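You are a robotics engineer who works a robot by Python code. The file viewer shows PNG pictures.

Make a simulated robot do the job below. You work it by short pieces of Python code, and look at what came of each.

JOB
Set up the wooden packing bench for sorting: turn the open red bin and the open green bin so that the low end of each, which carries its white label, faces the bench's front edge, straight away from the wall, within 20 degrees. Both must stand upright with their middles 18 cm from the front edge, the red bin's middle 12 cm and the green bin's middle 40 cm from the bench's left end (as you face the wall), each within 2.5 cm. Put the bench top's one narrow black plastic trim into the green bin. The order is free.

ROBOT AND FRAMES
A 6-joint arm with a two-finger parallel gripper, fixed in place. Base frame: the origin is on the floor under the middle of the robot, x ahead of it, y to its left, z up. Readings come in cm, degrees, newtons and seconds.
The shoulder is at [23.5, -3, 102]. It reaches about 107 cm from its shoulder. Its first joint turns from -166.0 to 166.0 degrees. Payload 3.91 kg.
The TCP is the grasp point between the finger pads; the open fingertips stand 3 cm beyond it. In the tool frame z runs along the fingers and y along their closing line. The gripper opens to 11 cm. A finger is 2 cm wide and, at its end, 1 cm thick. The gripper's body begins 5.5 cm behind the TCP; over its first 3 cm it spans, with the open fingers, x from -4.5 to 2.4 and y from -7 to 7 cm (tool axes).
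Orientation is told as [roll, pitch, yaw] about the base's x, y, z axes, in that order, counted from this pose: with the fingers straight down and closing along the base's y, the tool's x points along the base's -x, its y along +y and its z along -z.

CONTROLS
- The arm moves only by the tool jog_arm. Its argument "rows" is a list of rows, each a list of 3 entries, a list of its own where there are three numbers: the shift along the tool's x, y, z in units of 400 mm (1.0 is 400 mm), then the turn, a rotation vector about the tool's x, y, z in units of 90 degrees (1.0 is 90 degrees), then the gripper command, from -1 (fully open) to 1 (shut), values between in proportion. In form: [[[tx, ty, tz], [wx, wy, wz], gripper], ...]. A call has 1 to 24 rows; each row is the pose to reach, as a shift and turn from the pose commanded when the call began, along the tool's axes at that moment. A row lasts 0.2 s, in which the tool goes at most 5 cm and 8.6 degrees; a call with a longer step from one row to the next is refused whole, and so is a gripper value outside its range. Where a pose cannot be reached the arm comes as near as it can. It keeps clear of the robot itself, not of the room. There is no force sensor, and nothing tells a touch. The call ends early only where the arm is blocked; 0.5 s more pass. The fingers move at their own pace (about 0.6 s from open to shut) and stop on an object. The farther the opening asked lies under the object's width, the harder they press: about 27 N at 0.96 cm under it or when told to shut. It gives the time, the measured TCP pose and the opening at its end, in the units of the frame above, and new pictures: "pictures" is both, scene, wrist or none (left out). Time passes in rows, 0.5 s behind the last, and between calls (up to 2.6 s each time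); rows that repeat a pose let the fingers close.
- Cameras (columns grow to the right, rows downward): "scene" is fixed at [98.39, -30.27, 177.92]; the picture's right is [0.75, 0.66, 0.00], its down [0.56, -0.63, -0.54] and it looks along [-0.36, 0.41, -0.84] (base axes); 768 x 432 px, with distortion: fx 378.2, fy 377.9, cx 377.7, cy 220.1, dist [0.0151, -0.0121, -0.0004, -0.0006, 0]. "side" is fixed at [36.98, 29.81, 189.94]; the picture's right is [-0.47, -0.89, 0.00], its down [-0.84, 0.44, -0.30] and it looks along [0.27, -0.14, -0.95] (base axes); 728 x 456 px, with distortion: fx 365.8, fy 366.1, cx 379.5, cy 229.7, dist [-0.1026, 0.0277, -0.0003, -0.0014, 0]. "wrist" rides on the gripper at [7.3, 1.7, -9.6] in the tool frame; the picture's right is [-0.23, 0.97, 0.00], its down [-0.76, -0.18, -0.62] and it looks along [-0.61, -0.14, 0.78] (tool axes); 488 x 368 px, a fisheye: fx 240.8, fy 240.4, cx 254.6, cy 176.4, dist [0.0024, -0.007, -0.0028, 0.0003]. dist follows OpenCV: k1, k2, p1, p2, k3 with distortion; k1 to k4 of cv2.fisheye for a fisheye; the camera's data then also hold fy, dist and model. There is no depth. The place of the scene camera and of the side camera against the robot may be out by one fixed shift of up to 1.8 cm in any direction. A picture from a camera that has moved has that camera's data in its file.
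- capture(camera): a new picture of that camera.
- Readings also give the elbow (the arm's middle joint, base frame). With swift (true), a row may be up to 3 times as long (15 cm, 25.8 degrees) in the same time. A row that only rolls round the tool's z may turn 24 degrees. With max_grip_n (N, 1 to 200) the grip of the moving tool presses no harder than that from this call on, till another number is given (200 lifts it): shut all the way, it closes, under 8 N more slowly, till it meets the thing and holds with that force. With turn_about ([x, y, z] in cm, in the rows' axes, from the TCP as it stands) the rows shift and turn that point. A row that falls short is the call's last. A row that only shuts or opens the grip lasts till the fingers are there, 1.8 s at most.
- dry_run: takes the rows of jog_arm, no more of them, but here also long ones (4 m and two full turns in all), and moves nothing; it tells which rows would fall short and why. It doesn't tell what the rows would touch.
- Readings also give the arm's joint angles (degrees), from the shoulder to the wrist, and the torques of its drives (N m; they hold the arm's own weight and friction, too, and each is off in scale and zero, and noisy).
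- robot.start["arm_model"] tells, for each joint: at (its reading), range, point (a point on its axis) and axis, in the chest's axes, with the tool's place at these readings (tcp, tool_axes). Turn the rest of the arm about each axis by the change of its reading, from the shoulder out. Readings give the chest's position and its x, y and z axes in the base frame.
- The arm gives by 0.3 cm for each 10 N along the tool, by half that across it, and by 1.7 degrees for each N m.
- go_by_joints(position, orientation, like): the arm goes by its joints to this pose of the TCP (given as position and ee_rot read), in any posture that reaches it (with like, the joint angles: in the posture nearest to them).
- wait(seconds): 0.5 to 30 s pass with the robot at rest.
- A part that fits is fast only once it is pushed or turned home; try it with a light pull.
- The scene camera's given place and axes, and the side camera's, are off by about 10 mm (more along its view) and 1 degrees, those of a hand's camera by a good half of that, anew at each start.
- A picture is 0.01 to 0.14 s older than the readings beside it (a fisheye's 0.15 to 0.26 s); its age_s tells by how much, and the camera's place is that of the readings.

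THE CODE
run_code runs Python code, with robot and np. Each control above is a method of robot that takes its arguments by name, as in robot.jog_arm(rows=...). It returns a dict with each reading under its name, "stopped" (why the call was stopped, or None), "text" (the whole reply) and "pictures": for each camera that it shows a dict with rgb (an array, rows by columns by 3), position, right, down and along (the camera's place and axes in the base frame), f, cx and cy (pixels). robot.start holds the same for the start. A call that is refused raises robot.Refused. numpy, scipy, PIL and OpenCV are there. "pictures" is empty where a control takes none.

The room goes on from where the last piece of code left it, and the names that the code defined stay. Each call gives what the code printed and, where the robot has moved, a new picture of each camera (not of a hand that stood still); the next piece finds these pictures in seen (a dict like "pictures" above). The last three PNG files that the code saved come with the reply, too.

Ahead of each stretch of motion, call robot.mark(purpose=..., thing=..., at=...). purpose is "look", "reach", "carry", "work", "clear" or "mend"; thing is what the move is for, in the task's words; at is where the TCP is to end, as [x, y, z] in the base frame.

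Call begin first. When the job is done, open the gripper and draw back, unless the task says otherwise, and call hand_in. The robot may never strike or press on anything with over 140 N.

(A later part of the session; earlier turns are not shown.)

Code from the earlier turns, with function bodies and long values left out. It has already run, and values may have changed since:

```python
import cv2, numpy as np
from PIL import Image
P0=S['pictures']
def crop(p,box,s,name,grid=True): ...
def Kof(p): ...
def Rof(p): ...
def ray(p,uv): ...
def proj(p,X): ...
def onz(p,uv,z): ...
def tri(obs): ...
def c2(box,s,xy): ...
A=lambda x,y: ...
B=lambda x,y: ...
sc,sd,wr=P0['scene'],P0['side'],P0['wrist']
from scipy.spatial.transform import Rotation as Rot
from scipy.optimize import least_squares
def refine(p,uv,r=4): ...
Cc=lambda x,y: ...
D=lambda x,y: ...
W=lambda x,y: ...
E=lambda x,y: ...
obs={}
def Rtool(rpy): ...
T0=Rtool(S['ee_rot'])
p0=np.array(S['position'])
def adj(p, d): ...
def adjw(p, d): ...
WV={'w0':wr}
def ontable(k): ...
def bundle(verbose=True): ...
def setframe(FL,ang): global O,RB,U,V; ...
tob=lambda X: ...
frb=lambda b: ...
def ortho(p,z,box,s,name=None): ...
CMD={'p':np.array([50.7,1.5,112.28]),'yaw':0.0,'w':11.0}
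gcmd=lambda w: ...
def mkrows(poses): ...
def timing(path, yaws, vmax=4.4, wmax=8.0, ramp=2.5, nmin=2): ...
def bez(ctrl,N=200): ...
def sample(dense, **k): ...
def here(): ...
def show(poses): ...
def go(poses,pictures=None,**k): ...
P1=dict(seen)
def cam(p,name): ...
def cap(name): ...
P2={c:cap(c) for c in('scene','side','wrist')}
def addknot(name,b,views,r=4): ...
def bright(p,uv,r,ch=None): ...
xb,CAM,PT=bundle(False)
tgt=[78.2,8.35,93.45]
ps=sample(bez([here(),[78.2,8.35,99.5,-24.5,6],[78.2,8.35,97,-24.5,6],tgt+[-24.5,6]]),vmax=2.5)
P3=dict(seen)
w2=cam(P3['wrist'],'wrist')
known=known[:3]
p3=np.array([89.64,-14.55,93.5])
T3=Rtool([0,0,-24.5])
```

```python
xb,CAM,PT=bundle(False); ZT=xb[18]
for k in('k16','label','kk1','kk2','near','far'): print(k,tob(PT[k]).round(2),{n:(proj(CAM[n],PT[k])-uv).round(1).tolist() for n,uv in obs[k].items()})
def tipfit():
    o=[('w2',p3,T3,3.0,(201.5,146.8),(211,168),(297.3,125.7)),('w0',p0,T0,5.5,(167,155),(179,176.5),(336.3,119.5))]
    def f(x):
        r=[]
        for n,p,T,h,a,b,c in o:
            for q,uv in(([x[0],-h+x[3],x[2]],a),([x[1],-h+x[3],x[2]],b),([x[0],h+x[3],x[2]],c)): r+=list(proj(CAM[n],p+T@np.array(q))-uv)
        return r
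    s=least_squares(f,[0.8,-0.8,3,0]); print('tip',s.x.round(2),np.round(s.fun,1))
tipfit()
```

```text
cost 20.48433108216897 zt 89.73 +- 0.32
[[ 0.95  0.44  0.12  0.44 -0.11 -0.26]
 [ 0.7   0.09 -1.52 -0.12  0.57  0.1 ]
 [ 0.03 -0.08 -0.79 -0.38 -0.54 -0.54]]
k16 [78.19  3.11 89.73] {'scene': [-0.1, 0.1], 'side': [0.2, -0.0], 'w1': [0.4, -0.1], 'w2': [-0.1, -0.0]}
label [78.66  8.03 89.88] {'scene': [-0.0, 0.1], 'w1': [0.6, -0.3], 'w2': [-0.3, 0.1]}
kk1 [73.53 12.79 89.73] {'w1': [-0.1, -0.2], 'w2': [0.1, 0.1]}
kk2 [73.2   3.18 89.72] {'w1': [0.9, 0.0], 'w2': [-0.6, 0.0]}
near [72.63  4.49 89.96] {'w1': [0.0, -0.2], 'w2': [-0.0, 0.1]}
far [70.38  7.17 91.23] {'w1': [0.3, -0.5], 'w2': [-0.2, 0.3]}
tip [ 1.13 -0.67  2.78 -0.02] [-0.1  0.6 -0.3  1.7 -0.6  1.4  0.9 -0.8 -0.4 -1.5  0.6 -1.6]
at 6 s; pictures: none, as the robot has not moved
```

```python
g=frb([78.2,8.35,92.88])
robot.mark(purpose='reach',thing='narrow black plastic trim',at=[float(a) for a in g])
r=go([(g,-24.5,5.0),(g,-24.5,0)],max_grip_n=15)
```

```text
t 7.7 pos [89.62, -14.66, 93.05] bench [78.45  8.21 93.05] err [ 0.08 -0.28  0.17] rot [-0.1, 0.0, -24.5] grip 2.97 
 q [9.9, 36.9, 0.0, 86.8, -0.1, 56.3, 14.7] tq [-0.23, -28.95, -0.12, -10.28, 0.0, 0.03, 0.03]
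at 8 s; pictures: scene, wrist, side
```

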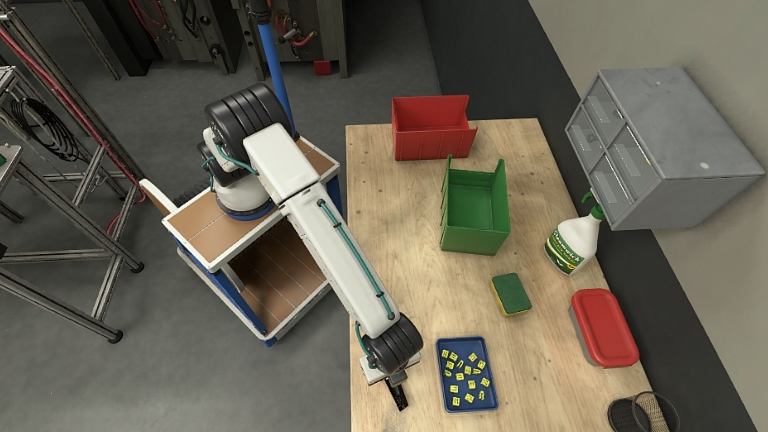

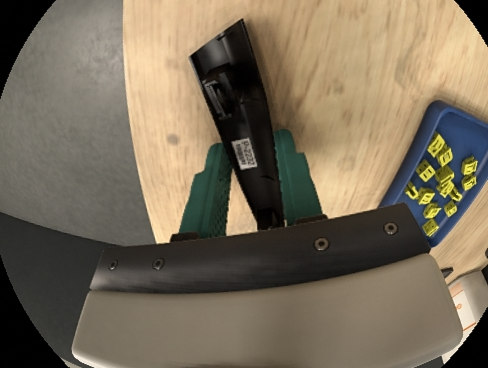

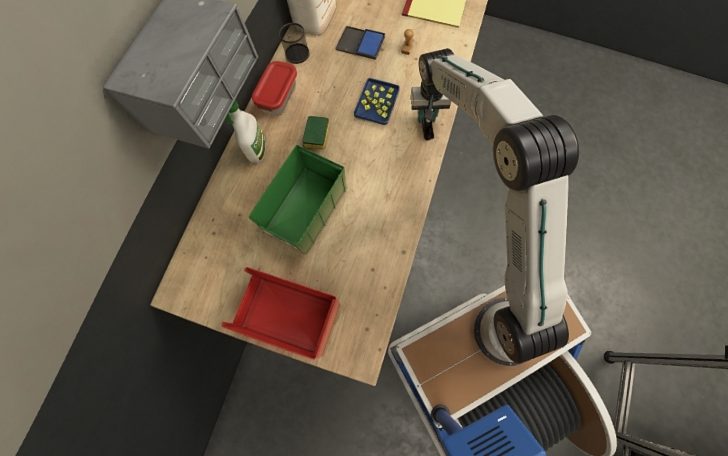

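```python
import inspect
src_zt=90.02
def bundle(verbose=False):
    ks=list(obs)
    def cams(x):
        c={'scene':adj(sc,x[0:6]),'side':adj(sd,x[6:12])}
        for n,p in WV.items(): c[n]=adjw(p,x[12:18])
        return c
    c0=cams(xb)
    X0=np.array([tri([(c0[c],uv) for c,uv in obs[k].items()])[0] for k in ks])
    def f(x):
        c=cams(x); zt=x[18]; sh=x[19:22]; X=x[22:].reshape(-1,3); r=[(zt-src_zt)/0.08]
        r+=list((x[0:3]-sh)/0.7)+list(x[3:6]/0.7)+list((x[6:9]-sh)/0.7)+list(x[9:12]/0.7)+list(x[12:15]/0.5)+list(x[15:18]/0.4)+list(sh/0.9)
        for n in c:
            idx=[i for i,k in enumerate(ks) if n in obs[k]]
            if not idx: continue
            uv=proj(c[n],X[idx]); o=np.array([obs[ks[i]][n] for i in idx]); sg=np.array([0.35 if ks[i][0]=='k' else 0.9 for i in idx])*(2 if n[0]=='w' else 1)
            r+=list(((uv-o)/sg[:,None]).ravel())
        for i,k in enumerate(ks):
            if ontable(k): r.append((X[i,2]-zt)/0.03)
        for n,Xk,uv,sg in known: r+=list((proj(c[n],Xk)-uv)/sg)
        return np.array(r)
    s=least_squares(f,np.r_[xb[:22],X0.ravel()],loss='soft_l1',f_scale=2)
    x=s.x; c=cams(x); X=dict(zip(ks,x[22:].reshape(-1,3)))
    print('cost',s.cost,'zt',x[18].round(2)); print(x[:18].reshape(3,6).round(2))
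    return x,c,X
xb,CAM,PT=bundle(); ZT=xb[18]
for k in PT:
    if k[:2] in('r_','g_','FL','BL'): print(k,tob(PT[k]).round(2))
gc=np.mean([tob(PT[k]) for k in('g_hi_front','g_hi_back','g_lo_back','g_lo_front')],0); print(gc)
robot.mark(purpose='carry',thing='narrow black plastic trim into the green bin',at=[float(a) for a in frb([gc[0],gc[1],93.6])])
h=here()
ps=sample(bez([h,[h[0],h[1],106,h[3],0],[74,11,112,-28,0],[55,26,110,-50,0],[gc[0],gc[1],108.5,-55,0]]))
show(ps)
r=go(ps)
```

```text
cost 17.625448915803336 zt 90.01
[[ 1.04  0.4   0.2   0.49 -0.06 -0.22]
 [ 0.67  0.06 -1.4  -0.16  0.52  0.12]
 [ 0.06  0.09 -0.97 -0.32 -0.46 -0.47]]
FL [-2.400e-01  9.000e-02  9.001e+01]
BL [-0.22 65.12 90.01]
r_hi_far [  2.5   15.15 102.6 ]
r_hi_near [ 16.99  15.25 102.61]
r_lo_far [  2.74  38.26 102.85]
r_lo_near [ 16.86  38.17 102.9 ]
g_hi_front [ 49.15  24.24 102.63]
g_hi_back [ 51.73  38.72 102.39]
g_lo_back [ 28.98  42.46 102.72]
g_lo_front [ 26.21  28.46 102.35]
g_bot_hi_front [48.37 24.71 90.01]
r_bot_hi_near [16.31 15.38 90.01]
[ 39.01781908  33.47212154 102.52343631]
[78.2  8.4 94.1] -24.5 0.0
[78.   8.5 97. ] -24.7 0.0
[ 77.2   9.1 100.9] -25.5 0.0
[ 75.3  10.4 104.4] -27.3 0.0
[ 72.7  12.3 106.8] -29.9 0.0
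[ 69.5  14.5 108.2] -33.0 0.0
[ 66.3  16.8 109.1] -36.1 0.0
[ 62.9  19.1 109.5] -39.2 0.0
[ 59.5  21.4 109.7] -42.1 0.0
[ 56.1  23.7 109.7] -44.9 0.0
[ 52.6  25.9 109.6] -47.5 0.0
[ 49.1  28.  109.4] -50.0 0.0
[ 45.6  30.1 109.1] -52.1 0.0
[ 42.   32.  108.8] -53.9 0.0
[ 39.8  33.1 108.6] -54.8 0.0
[ 39.   33.5 108.5] -55.0 0.0
t 11.4 pos [79.67, 30.97, 108.4] bench [ 39.15  33.44 108.4 ] err [ 0.07 -0.12 -0.1 ] rot [-0.2, -0.3, -55.3] grip 0.0 
 q [-31.3, 27.4, 0.0, 80.6, -0.3, 72.1, 86.5] tq [0.2, -29.08, -0.26, -11.87, 0.1, -0.08, -0.04]
at 11 s; pictures: scene, wrist, side
```

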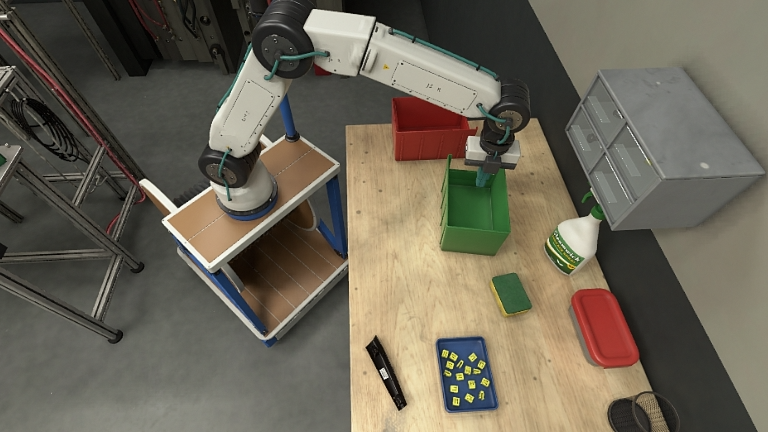

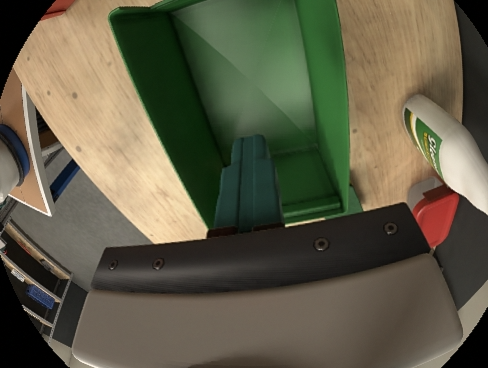

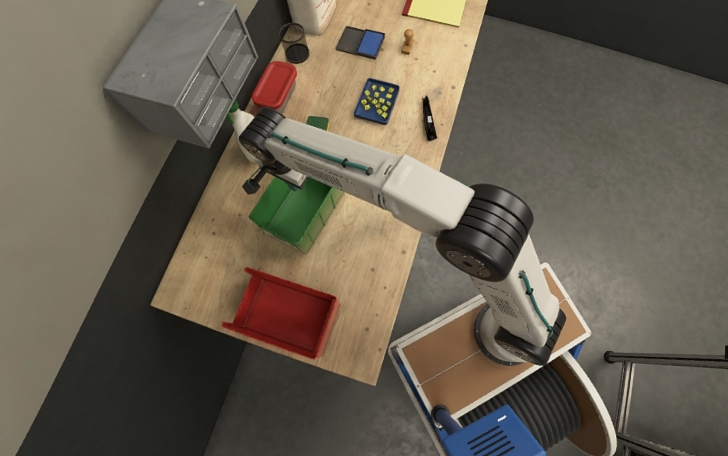

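```python
P5=dict(seen)
def gam(p,g=0.45):
    return (255*(p['rgb']/255.)**g).astype(np.uint8)
crop(gam(P3['wrist']),(180,5,310,240),5,'a.png')
crop(gam(P1['wrist']),(210,10,320,200),6,'b.png')
def withrgb(p,rgb): q=dict(p); q['rgb']=rgb; return q
Image.fromarray(np.vstack([np.hstack([ortho(withrgb(cam(PP[c],c),gam(PP[c],0.6)),ZT+0.3,box,26) for c in('scene','side')]) for PP,box in((P0,(65,-3,89,11)),(P5,(67,1,91,15)))])).save('c.png')
```

```text
at 11 s; pictures: a.png, b.png, c.png
```

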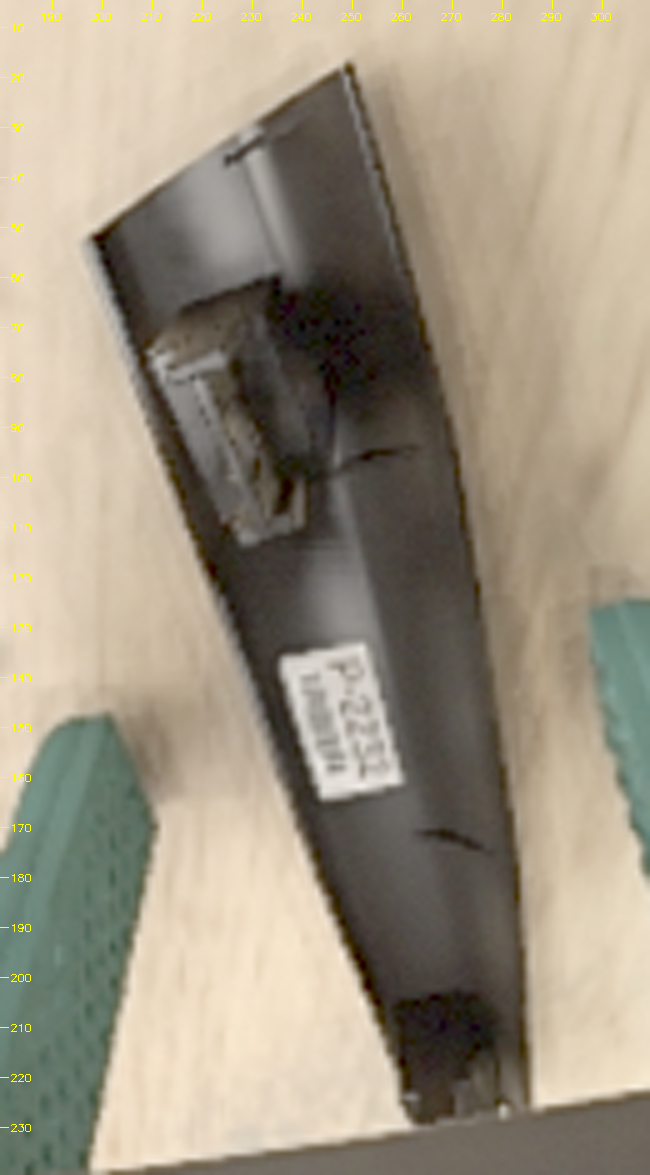

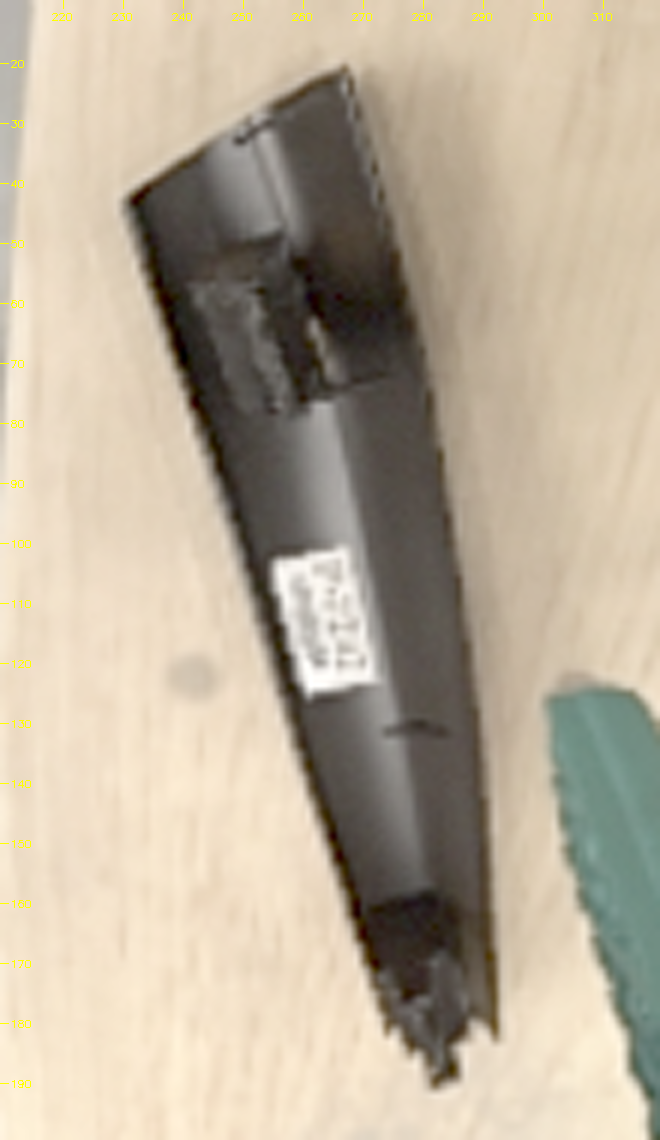

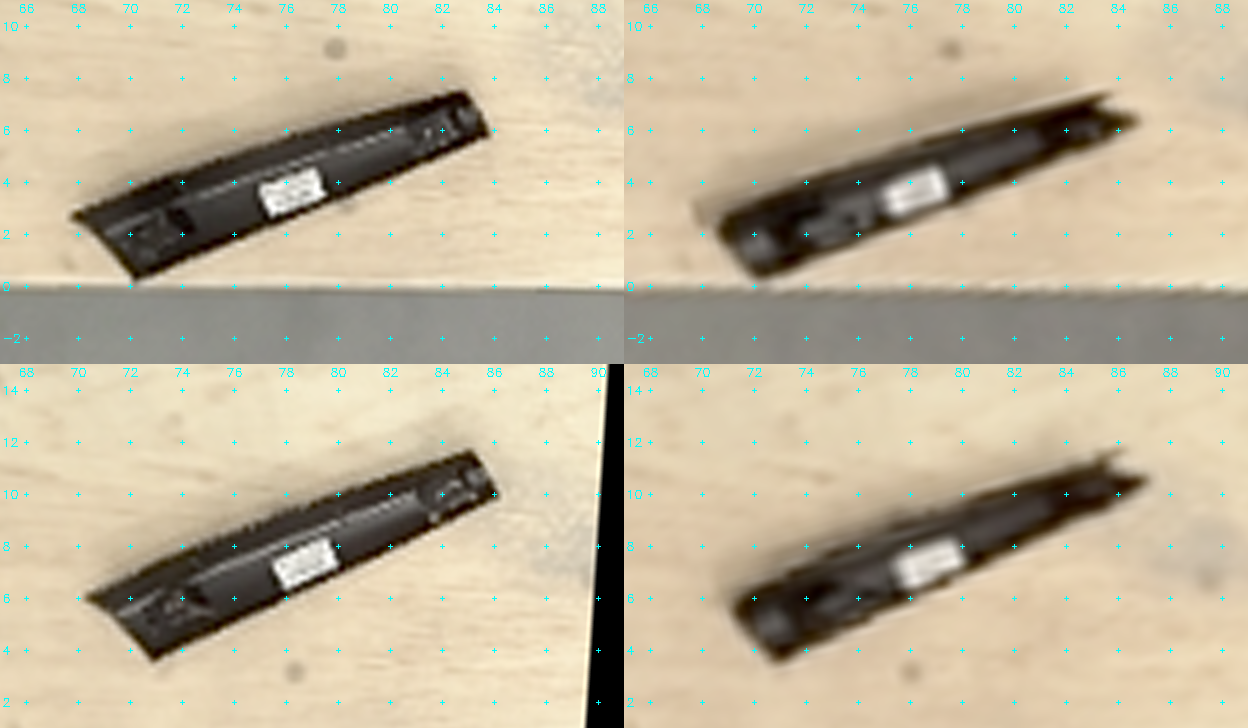

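```python
crop(gam(P2['wrist'],0.4),(255,40,325,130),11,'a.png')
crop(gam(P3['wrist'],0.4),(190,10,280,125),9,'b.png')
crop(gam(P1['wrist'],0.4),(222,12,292,100),11,'c.png')
```

```text
at 11 s; pictures: a.png, b.png, c.png
```

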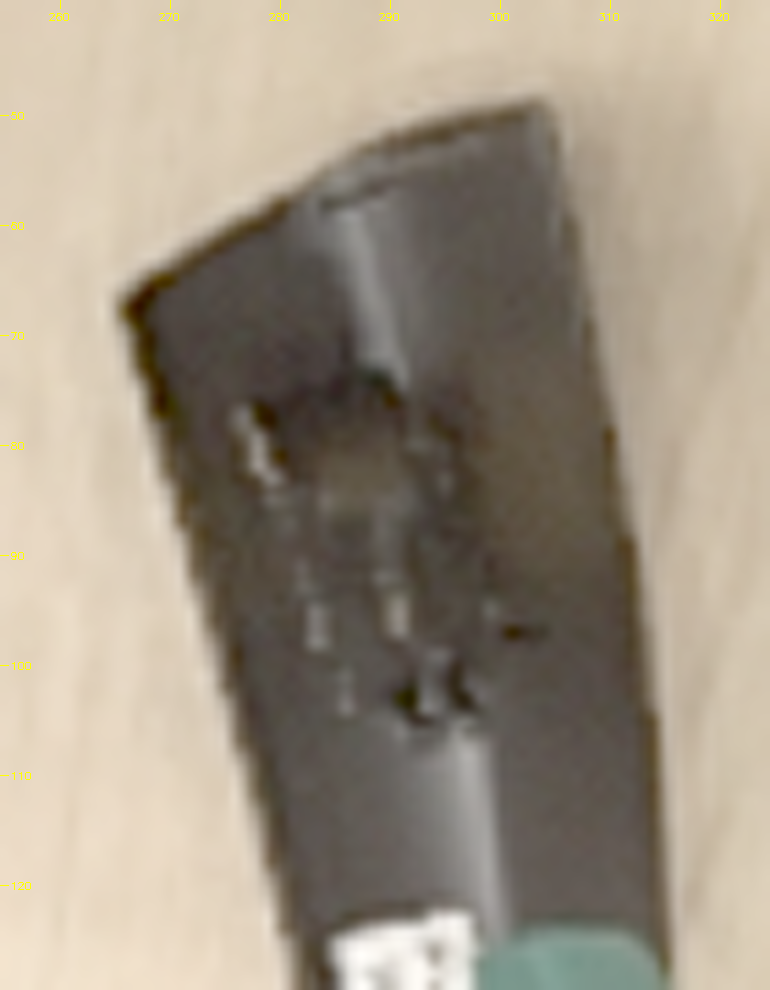

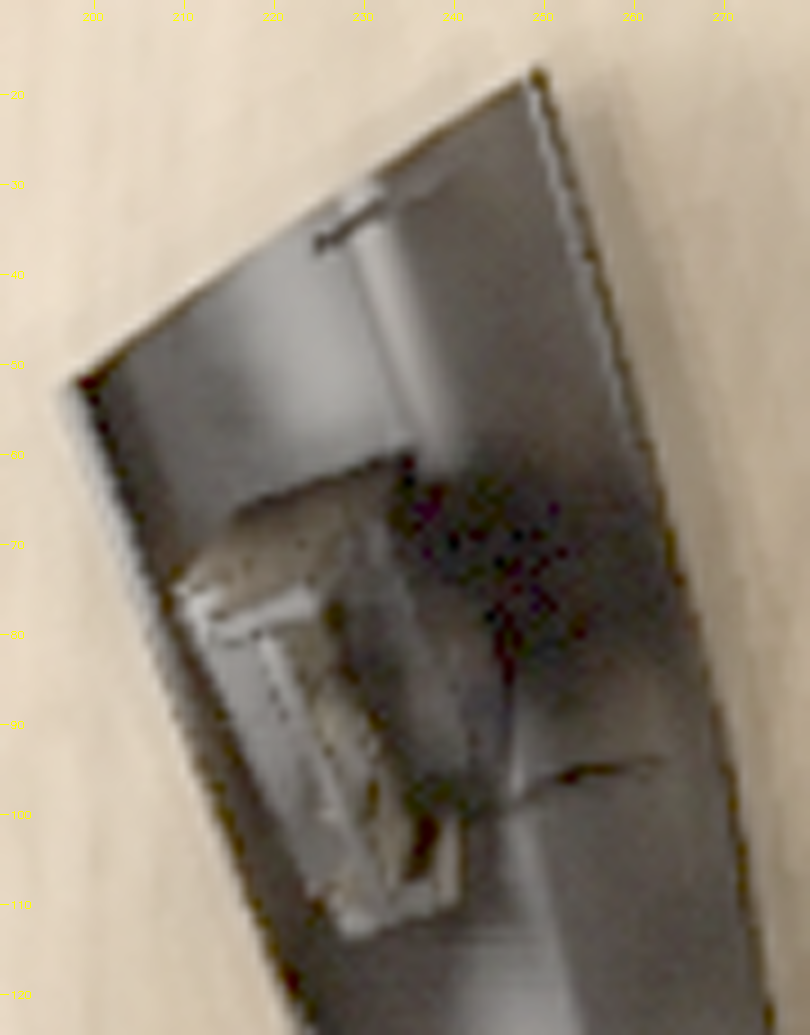

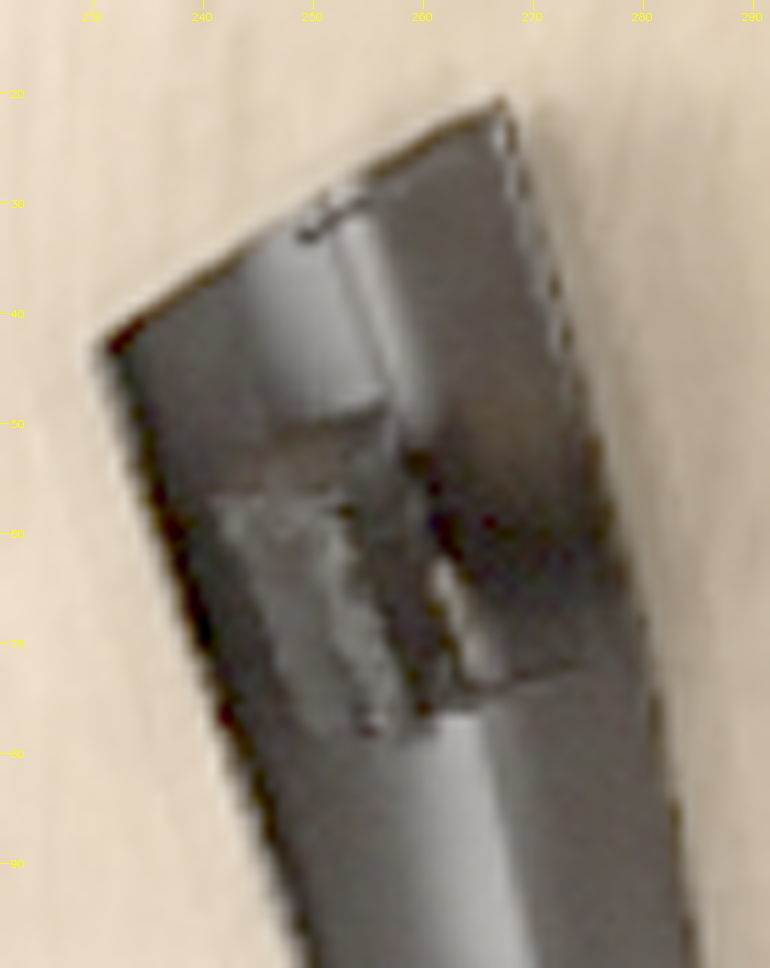

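```python
w1=CAM['w1'];w2=CAM['w2'];w1a=cam(P1['wrist'],'wrist')
f2={'near':(196.5,52.3),'far':(249.5,17),'fold':(229,31),'tb_far':(235,60),'tb_near':(215,67),'tt_near':(209.5,75.5),'tt_far':(226,75),'te_near':(228,113),'te_far':(240,110),'rib1a':(247,99),'rib1b':(263,94),'rib2a':(263,171),'rib2b':(277,174),'l1':(235.5,135.5),'l2':(252.3,133),'l3':(260,161),'l4':(243.8,164.3)}
fa={'near':(230.3,42.8),'far':(267.3,20.5),'fold':(252.5,29),'tb_far':(256.5,48.5),'tb_near':(244,52),'tt_near':(242,57),'tt_far':(253,56.5),'te_near':(249,78.5),'te_far':(260,78),'rib1a':(263,76),'rib1b':(274,72),'rib2a':(273.5,131.5),'rib2b':(284.5,131.5),'l1':(255,102.5),'l2':(267.2,100.5),'l3':(272.5,123),'l4':(260.7,125.3)}
f1={'near':(264.8,66.5),'far':(304,48.5),'fold':(285,55),'tb_far':(290,73.5),'l1':(284.7,124.3),'l2':(297.3,122),'l4':(288.8,144.8)}
X1={k:tri([(w1,f1[k]),(w2,f2[k])])[0] for k in f1}
def mv(x):
    q=dict(w1a); R=Rot.from_euler('z',x[2],degrees=True).as_matrix(); c=PT['label']
    q['position']=c+R@(w1a['position']-c)+np.array([x[0],x[1],0]); q['right'],q['down'],q['along']=Rof(w1a)@R.T; return q
s=least_squares(lambda x:np.concatenate([proj(mv(x),X1[k])-fa[k] for k in X1]),[3,1,0]); print(s.x,s.fun.round(1)); wa=mv(s.x)
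a=np.radians(20.5); e1=np.array([np.cos(a),np.sin(a),0]); e2=np.array([-np.sin(a),np.cos(a),0]); L0=tob(PT['label']); 
for k in f2:
    X,e=tri([(wa,fa[k]),(w2,f2[k])]+([(w1,f1[k])] if k in f1 else [])); d=tob(X)-L0
    print(k,round(d@e1,2),round(d@e2,2),round(X[2]-ZT,2),np.round(e,2))
# far edge & near edge silhouettes: intersect rays with planes across the trim
def edge(c,uvs,z): 
    d=tob(onz(c,np.array(uvs,float),ZT+z))-L0; return np.c_[d@e1,d@e2].round(2).tolist()
for z in(0.5,1,1.5,2):
    print(z,'w2',edge(w2,[(265.5,75),(275.5,120),(281,160)],z),'w1',edge(w1,[(311,85),(315.2,120)],z),'wa',edge(wa,[(278.5,65),(286,100),(290,130)],z))
print('near',edge(w2,[(208,80),(224,122),(238,160)],0.2))
```

```text
[3.40400034 0.92349196 0.05362969] [-0.3 -0.5  0.6 -0.5 -0.7  0.4  0.1 -0.1 -0.   0.8  0.4 -0.2 -0.2  0.2]
near -6.84 -1.22 0.14 [0.03 0.03 0.01]
far -8.0 2.05 1.52 [0.04 0.06 0.02]
fold -7.45 0.75 -0.36 [0.04 0.07 0.11]
tb_far -5.82 0.72 0.2 [0.01 0.03 0.02]
tb_near -5.89 -0.28 1.07 [0. 0.]
tt_near -5.71 -0.46 2.12 [0.01 0.01]
tt_far -5.56 0.34 2.24 [0. 0.]
te_near -3.89 -0.18 2.64 [0.21 0.21]
te_far -3.85 0.53 2.73 [0.09 0.09]
rib1a -3.1 0.69 -0.71 [0.03 0.03]
rib1b -3.31 1.73 -0.4 [0.06 0.06]
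rib2a 2.48 0.49 -0.45 [0.05 0.05]
rib2b 2.07 1.51 0.75 [0.05 0.05]
l1 -0.98 -0.59 -0.15 [0.04 0.01 0.05]
l2 -1.07 0.57 0.18 [0.03 0.01 0.01]
l3 1.41 0.54 -0.2 [0. 0.]
l4 1.3 -0.6 -0.02 [0.01 0.01 0.02]
0.5 w2 [[-4.66, 2.18], [-1.79, 2.18], [1.18, 2.01]] w1 [[-4.52, 2.29], [-1.09, 2.23]] wa [[-4.09, 2.14], [-0.87, 2.16], [2.15, 2.0]]
1 w2 [[-4.78, 2.18], [-2.02, 2.18], [0.84, 2.02]] w1 [[-4.69, 2.2], [-1.35, 2.14]] wa [[-4.21, 2.11], [-1.06, 2.13], [1.88, 1.97]]
1.5 w2 [[-4.91, 2.18], [-2.26, 2.18], [0.49, 2.02]] w1 [[-4.86, 2.11], [-1.6, 2.05]] wa [[-4.32, 2.08], [-1.26, 2.09], [1.61, 1.95]]
2 w2 [[-5.04, 2.18], [-2.49, 2.18], [0.14, 2.03]] w1 [[-5.03, 2.02], [-1.86, 1.97]] wa [[-4.43, 2.05], [-1.45, 2.06], [1.34, 1.92]]
near [[-5.11, -1.07], [-2.26, -0.94], [0.71, -0.85]]
at 11 s; pictures: none, as the robot has not moved
```

```python
w5=cam(P5['wrist'],'wrist')
crop(gam(P5['wrist'],0.7),(90,0,380,250),4,'a.png')
Image.fromarray(np.hstack([ortho(c,102.5,(22,18,56,46),17) for c in(w5,cam(P0['scene'],'scene'))])).save('b.png')
crop(gam(P0['wrist'],0.7),(390,125,488,265),7,'c.png')
```

```text
at 11 s; pictures: a.png, b.png, c.png
```

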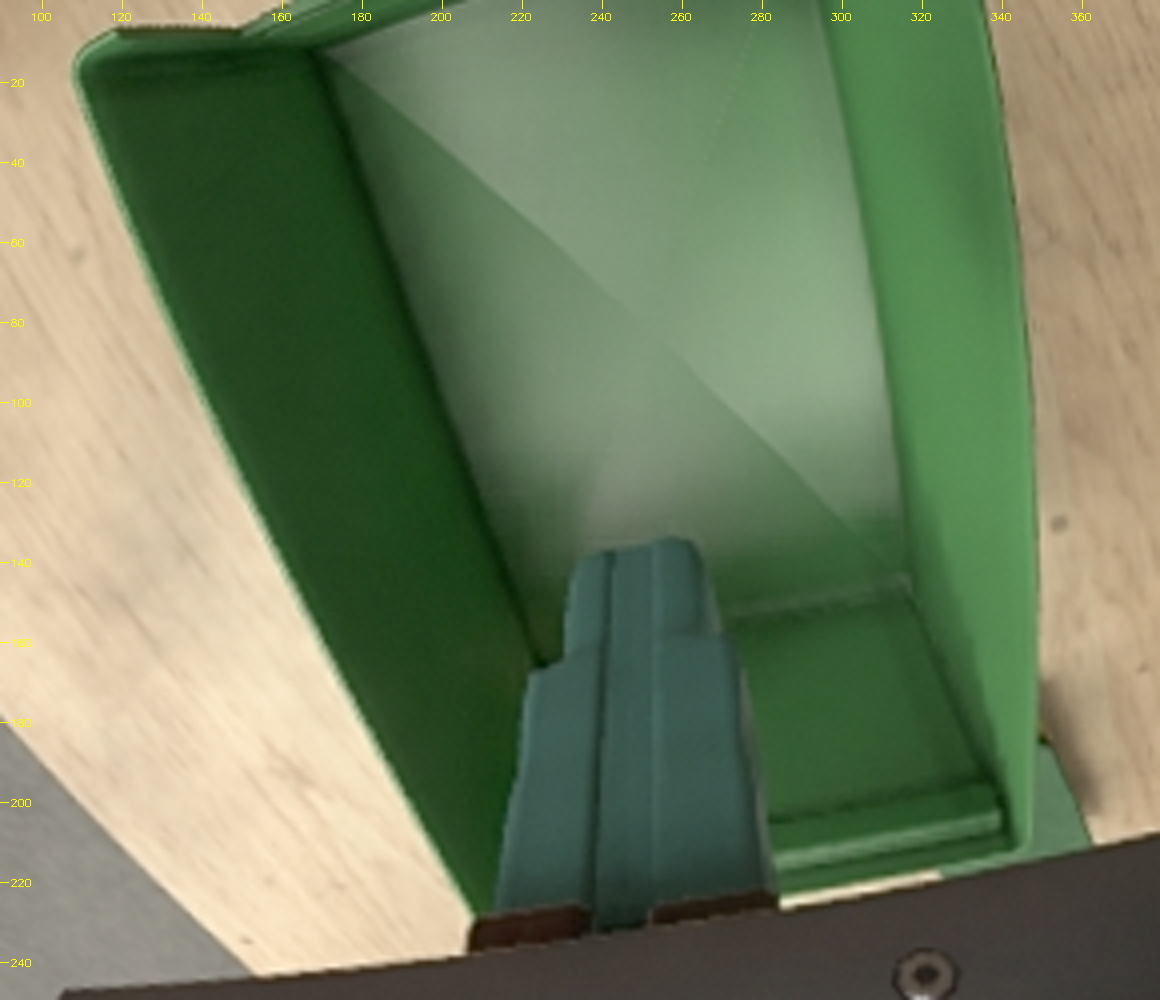

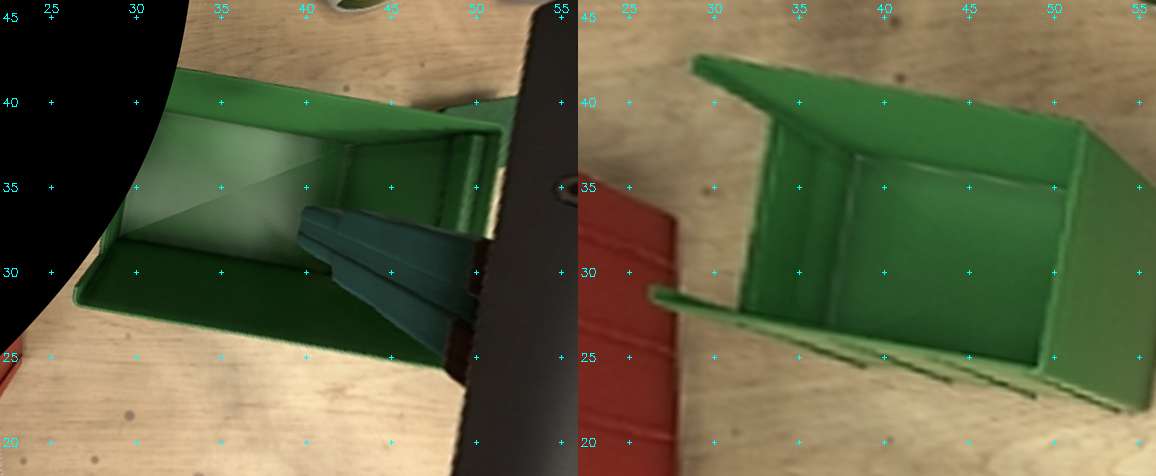

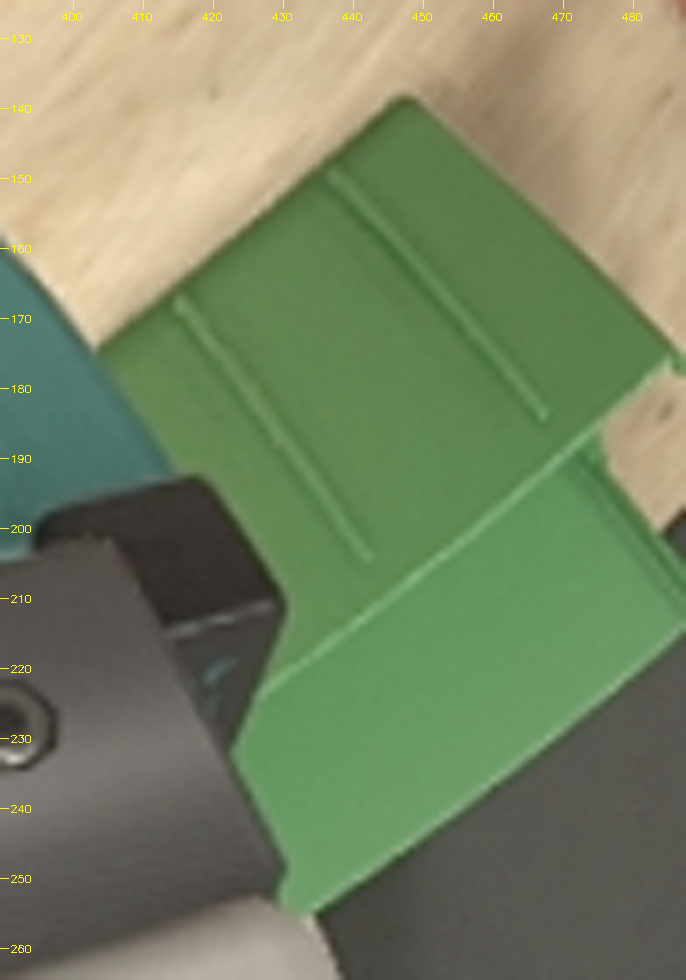

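```python
gg=[38.7,26.2,100.0]
robot.mark(purpose='reach',thing='open green bin',at=[float(a) for a in frb(gg)])
h=here(); h[4]=5
ps=sample(bez([h,[38.7,26.2,109,-55,5],[38.7,26.2,108,-55,5],gg+[-55,5]]),vmax=2.4)
show(ps)
r=go(ps,max_grip_n=200)
```

```text
[ 39.   32.8 108.5] -55.0 5.0
[ 38.9  31.4 108.6] -55.0 5.0
[ 38.8  29.3 108.5] -55.0 5.0
[ 38.8  27.4 107.7] -55.0 5.0
[ 38.7  26.5 105.9] -55.0 5.0
[ 38.7  26.2 103.8] -55.0 5.0
[ 38.7  26.2 101.7] -55.0 5.0
[ 38.7  26.2 100.4] -55.0 5.0
[ 38.7  26.2 100. ] -55.0 5.0
t 13.5 pos [74.26, 26.01, 100.06] bench [ 38.83  26.11 100.06] err [ 0.03 -0.16  0.06] rot [-0.2, -0.3, -55.3] grip 5.01 
 q [-30.0, 22.2, 0.0, 100.4, -0.3, 57.5, 85.3] tq [0.08, -25.83, -0.12, -11.04, 0.04, 0.0, -0.06]
at 14 s; pictures: scene, wrist, side
```

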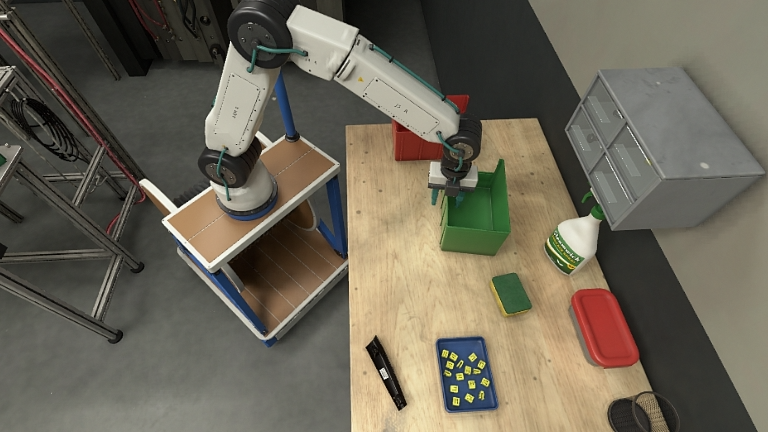

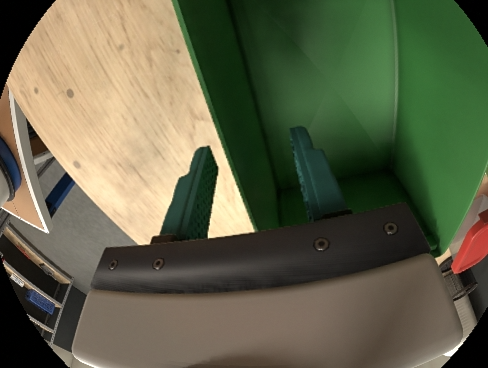

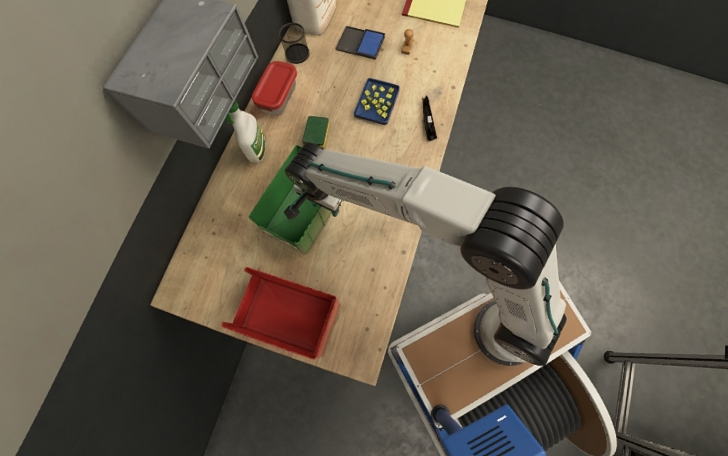

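```python
P6=dict(seen)
w6=cam(P6['wrist'],'wrist')
print(tob(onz(w6,np.array([(172.5,2),(209,110),(252,231)],float),102.5)).round(2))
robot.mark(purpose='reach',thing='open green bin',at=[float(a) for a in CMD['p']])
r=go([(CMD['p'],-55,0)])
```

```text
[[ 29.68  27.53 102.5 ]
 [ 33.55  26.85 102.5 ]
 [ 40.13  25.59 102.5 ]]
t 14.7 pos [74.28, 26.17, 99.94] bench [38.73 26.24 99.94] err [ 0.05  0.   -0.06] rot [0.8, -0.3, -55.1] grip 0.3 
 q [-29.9, 21.9, 0.0, 100.9, -0.2, 56.5, 85.2] tq [0.04, -23.42, -0.02, -9.61, -0.08, 0.52, 0.12]
at 15 s; pictures: scene, wrist, side
```

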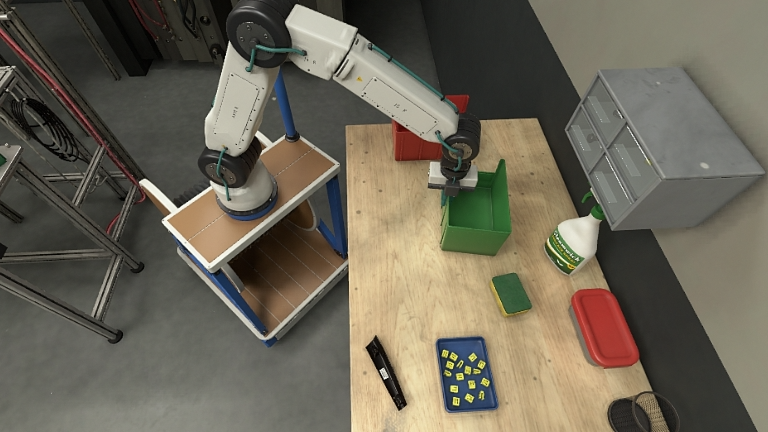

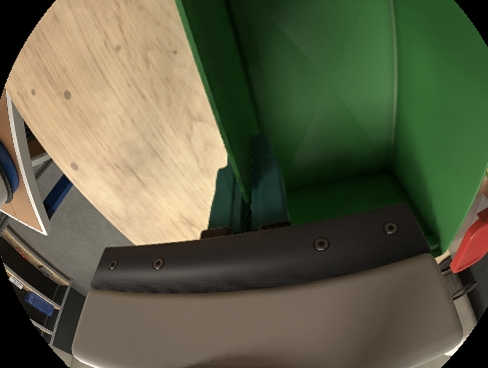

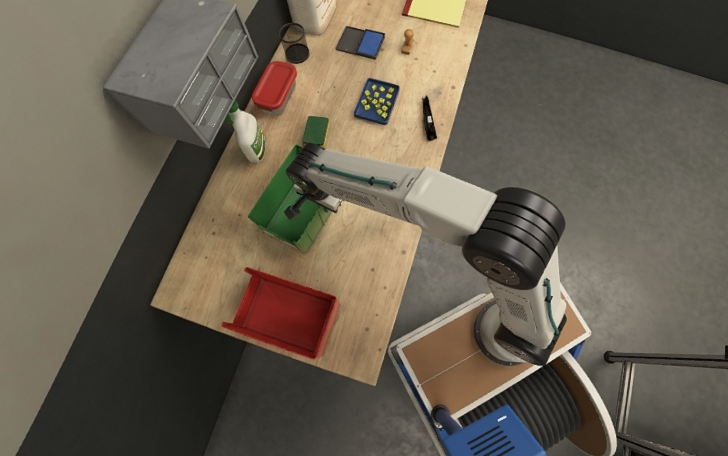

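```python
def rz(a): a=np.radians(a); return np.array([[np.cos(a),-np.sin(a)],[np.sin(a),np.cos(a)]])
sm=lambda t:(lambda x:x*x*(3-2*x))(np.clip(t,0,1))
def binpath(c0,c1,dyaw,lift,zend,N=400):
    h=here(); off=h[:2]-np.array(c0); t=np.linspace(0,1,N)
    s=sm((t-0.04)/0.94)
    z=h[2]+lift*np.sin(np.clip(t/0.2,0,1)*np.pi/2)-(lift-zend)*sm((t-0.8)/0.2)
    xy=np.array([np.array(c0)+(np.array(c1)-c0)*a+rz(dyaw*a)@off for a in s])
    return np.c_[xy,z,h[3]+dyaw*s,np.zeros(N)]
d=binpath([39.05,33.5],[39.8,18.05],100,3.5,1.6)
robot.mark(purpose='carry',thing='open green bin',at=[float(a) for a in frb([d[-1,0],d[-1,1],100.2])])
ps=sample(d,vmax=2.6,wmax=7.8)
show(ps); print(len(ps))
r=go(ps)
```

```text
[ 38.7  26.2 100.8] -55.0 0.0
[ 38.9  26.  102.6] -53.7 0.0
[ 39.9  24.9 103.5] -46.1 0.0
[ 40.9  23.8 103.5] -38.3 0.0
[ 41.9  22.9 103.5] -30.5 0.0
[ 42.9  22.2 103.5] -22.7 0.0
[ 43.8  21.5 103.5] -14.9 0.0
[ 44.6  20.9 103.5] -7.1 0.0
[ 45.3  20.5 103.5] 0.6 0.0
[ 45.9  20.1 103.5] 8.4 0.0
[ 46.4  19.8 103.5] 16.2 0.0
[ 46.7  19.6 103.5] 24.0 0.0
[ 47.   19.3 103.5] 31.8 0.0
[ 47.1  19.1 103.2] 39.6 0.0
[ 47.1  19.  102.1] 44.2 0.0
[ 47.   19.  101.6] 45.0 0.0
16
t 18.2 pos [75.19, 15.0, 101.69] bench [ 47.28  18.98 101.69] err [ 0.17 -0.15  0.09] rot [-0.3, -0.2, 44.8] grip 0.3 
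 q [-19.2, 16.6, 0.0, 106.3, -0.1, 56.8, -25.5] tq [0.14, -23.65, -0.37, -11.9, 0.2, 0.08, 0.07]
at 18 s; pictures: scene, wrist, side
```

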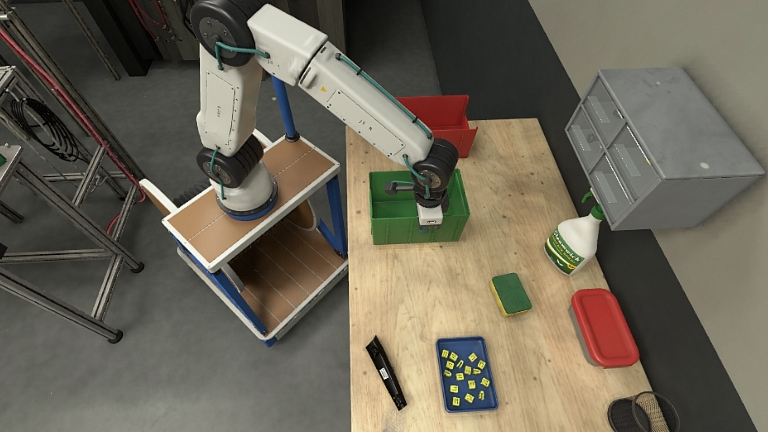

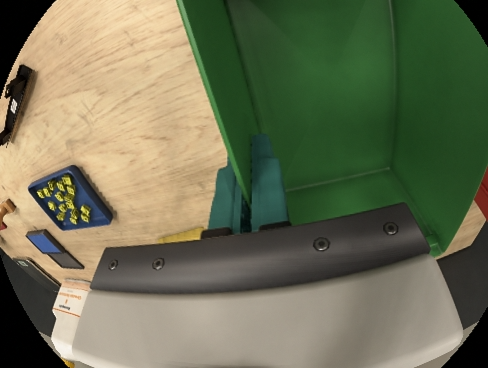

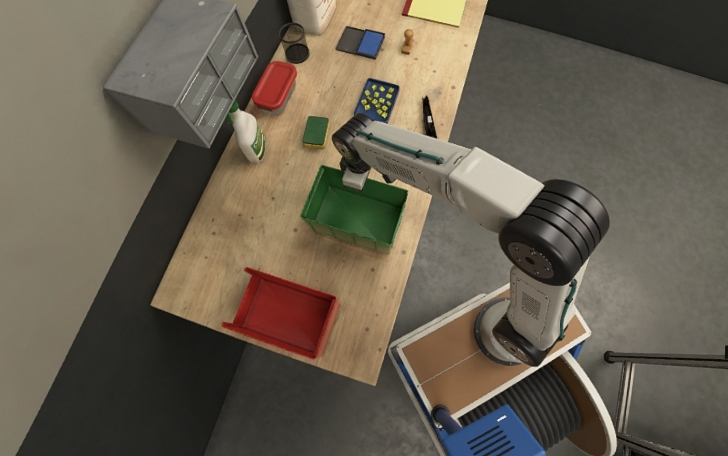

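```python
P7=dict(seen)
def outline(PP,z,box,s,rects,name):
    ims=[]
    for c in('scene','side'):
        im=ortho(cam(PP[c],c),z,box,s)
        for (cu,cv) in rects:
            cv2.rectangle(im,(int((cu-7.3-box[0])*s),int((box[3]-cv-11.6)*s)),(int((cu+7.3-box[0])*s),int((box[3]-cv+11.6)*s)),(255,255,255),1)
        ims.append(im)
    Image.fromarray(np.hstack(ims)).save(name)
outline(P7,104.0,(26,0,56,36),19,[(39.8,18.05)],'a.png')
```

```text
at 18 s; pictures: a.png
```

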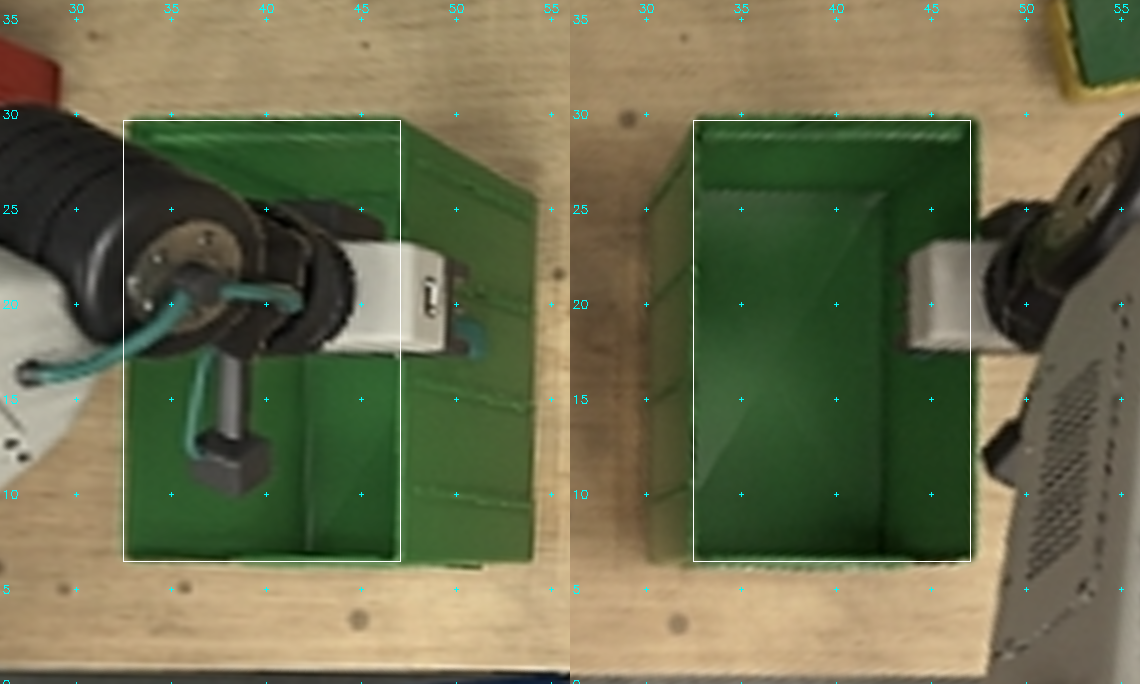

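```python
h=here()
pl=frb([h[0]-0.1,h[1]-0.05,100.05])
robot.mark(purpose='carry',thing='open green bin',at=[float(a) for a in pl])
r=go([(frb([h[0]-0.05,h[1],100.7]),45,0),(frb([h[0]-0.1,h[1]-0.05,100.2]),45,0),(pl,45,0)])
robot.mark(purpose='clear',thing='open green bin',at=[float(a) for a in frb([h[0],h[1],107])])
r=go([(pl,45,5.5)])
assert r['grip_width']>4
tg=[74.05,6.2]
robot.mark(purpose='mend',thing='narrow black plastic trim',at=[float(a) for a in frb(tg+[93.5])])
h=here()
d1=np.linspace(h,[h[0],h[1],104.5,45,5.5],40)
d2=bez([d1[-1],[h[0],h[1],110.5,45,5.5],[56,15,110,22,5.5],tg+[109,-21.5,5.5],tg+[98.5,-21.5,5.5]])
ps=sample(np.vstack([d1,d2[1:]]))
show(ps)
r=go(ps)
```

```text
t 19.0 pos [74.98, 15.07, 100.15] bench [ 47.08  18.88 100.15] err [ 0.06 -0.12  0.1 ] rot [0.5, -0.2, 45.2] grip 0.3 
 q [-19.2, 17.5, 0.0, 107.2, 0.7, 55.4, -26.3] tq [0.04, -22.95, -0.03, -12.1, -0.26, 0.19, 0.1]
t 20.2 pos [74.94, 15.02, 100.04] bench [ 47.08  18.82 100.04] err [ 0.02 -0.17 -0.01] rot [0.0, 0.2, 45.1] grip 5.52 
 q [-19.4, 17.6, 0.0, 107.1, -0.1, 55.5, -25.7] tq [-0.39, -23.36, -0.08, -10.57, -0.03, 0.04, 0.02]
[ 46.9  18.9 101.3] 45.0 5.5
[ 46.9  18.9 104.3] 45.0 5.5
[ 48.7  18.1 107.7] 40.5 5.5
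[ 51.8  16.7 108.8] 32.8 5.5
[ 54.9  15.3 109. ] 25.1 5.5
[ 58.1  13.8 108.9] 17.4 5.5
[ 61.2  12.3 108.5] 9.7 5.5
[ 64.4  10.9 107.7] 2.0 5.5
[ 67.5   9.3 106.6] -5.7 5.5
[ 70.7   7.8 104.8] -13.4 5.5
[ 73.3   6.6 101.7] -19.7 5.5
[74.   6.2 99.3] -21.4 5.5
[74.   6.2 98.5] -21.5 5.5
t 23.2 pos [85.09, -13.16, 98.78] bench [74.19  6.07 98.78] err [ 0.01 -0.19  0.28] rot [0.2, -0.2, -21.3] grip 5.52 
 q [9.3, 27.6, 0.0, 94.0, 0.2, 58.3, 11.9] tq [-0.55, -28.26, -0.2, -11.56, -0.08, -0.02, 0.01]
at 23 s; pictures: scene, wrist, side
```

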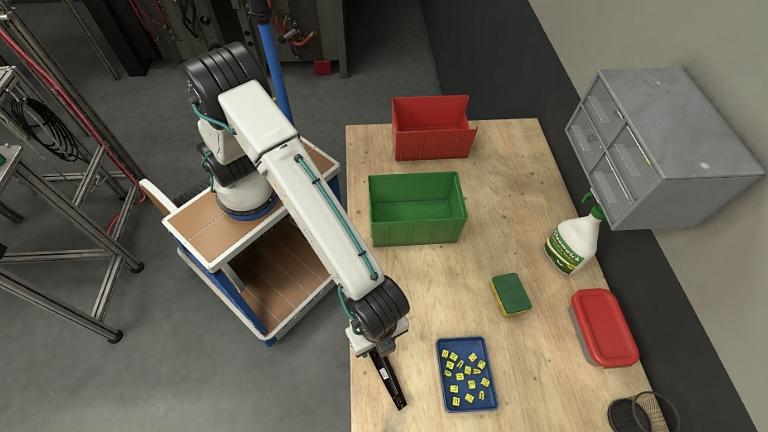

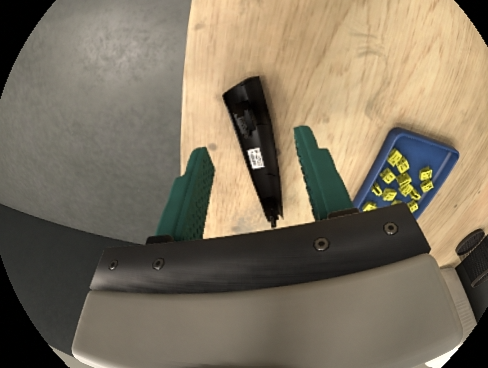

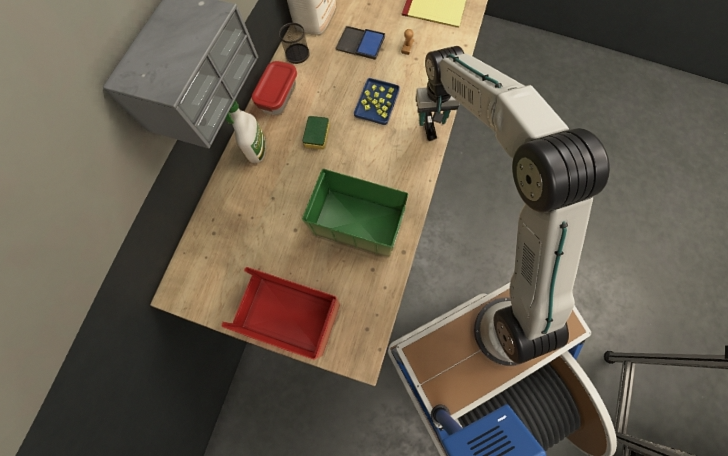

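```python
P8=dict(seen)
outline(P8,102.55,(26,0,56,36),19,[(39.8,18.05)],'a.png')
w8=cam(P8['wrist'],'wrist')
box=(68,0,88,13);s=45
ims=[]
for z in(0.15,2.2):
    im=ortho(withrgb(w8,gam(P8['wrist'],0.5)),ZT+z,box,s)
    for sy in(-1,1):
        pts=np.array([np.array(tg)+rz(23.5)@np.array(q) for q in([-1,2.75*sy],[1,2.75*sy],[1,3.75*sy],[-1,3.75*sy])])
        cv2.polylines(im,[np.c_[(pts[:,0]-box[0])*s,(box[3]-pts[:,1])*s].astype(np.int32)],True,(255,0,255),1)
    ims.append(im)
Image.fromarray(np.vstack(ims)).save('b.png')
crop(gam(P8['wrist'],0.45),(210,65,300,180),9,'c.png')
```

```text
at 23 s; pictures: a.png, b.png, c.png
```

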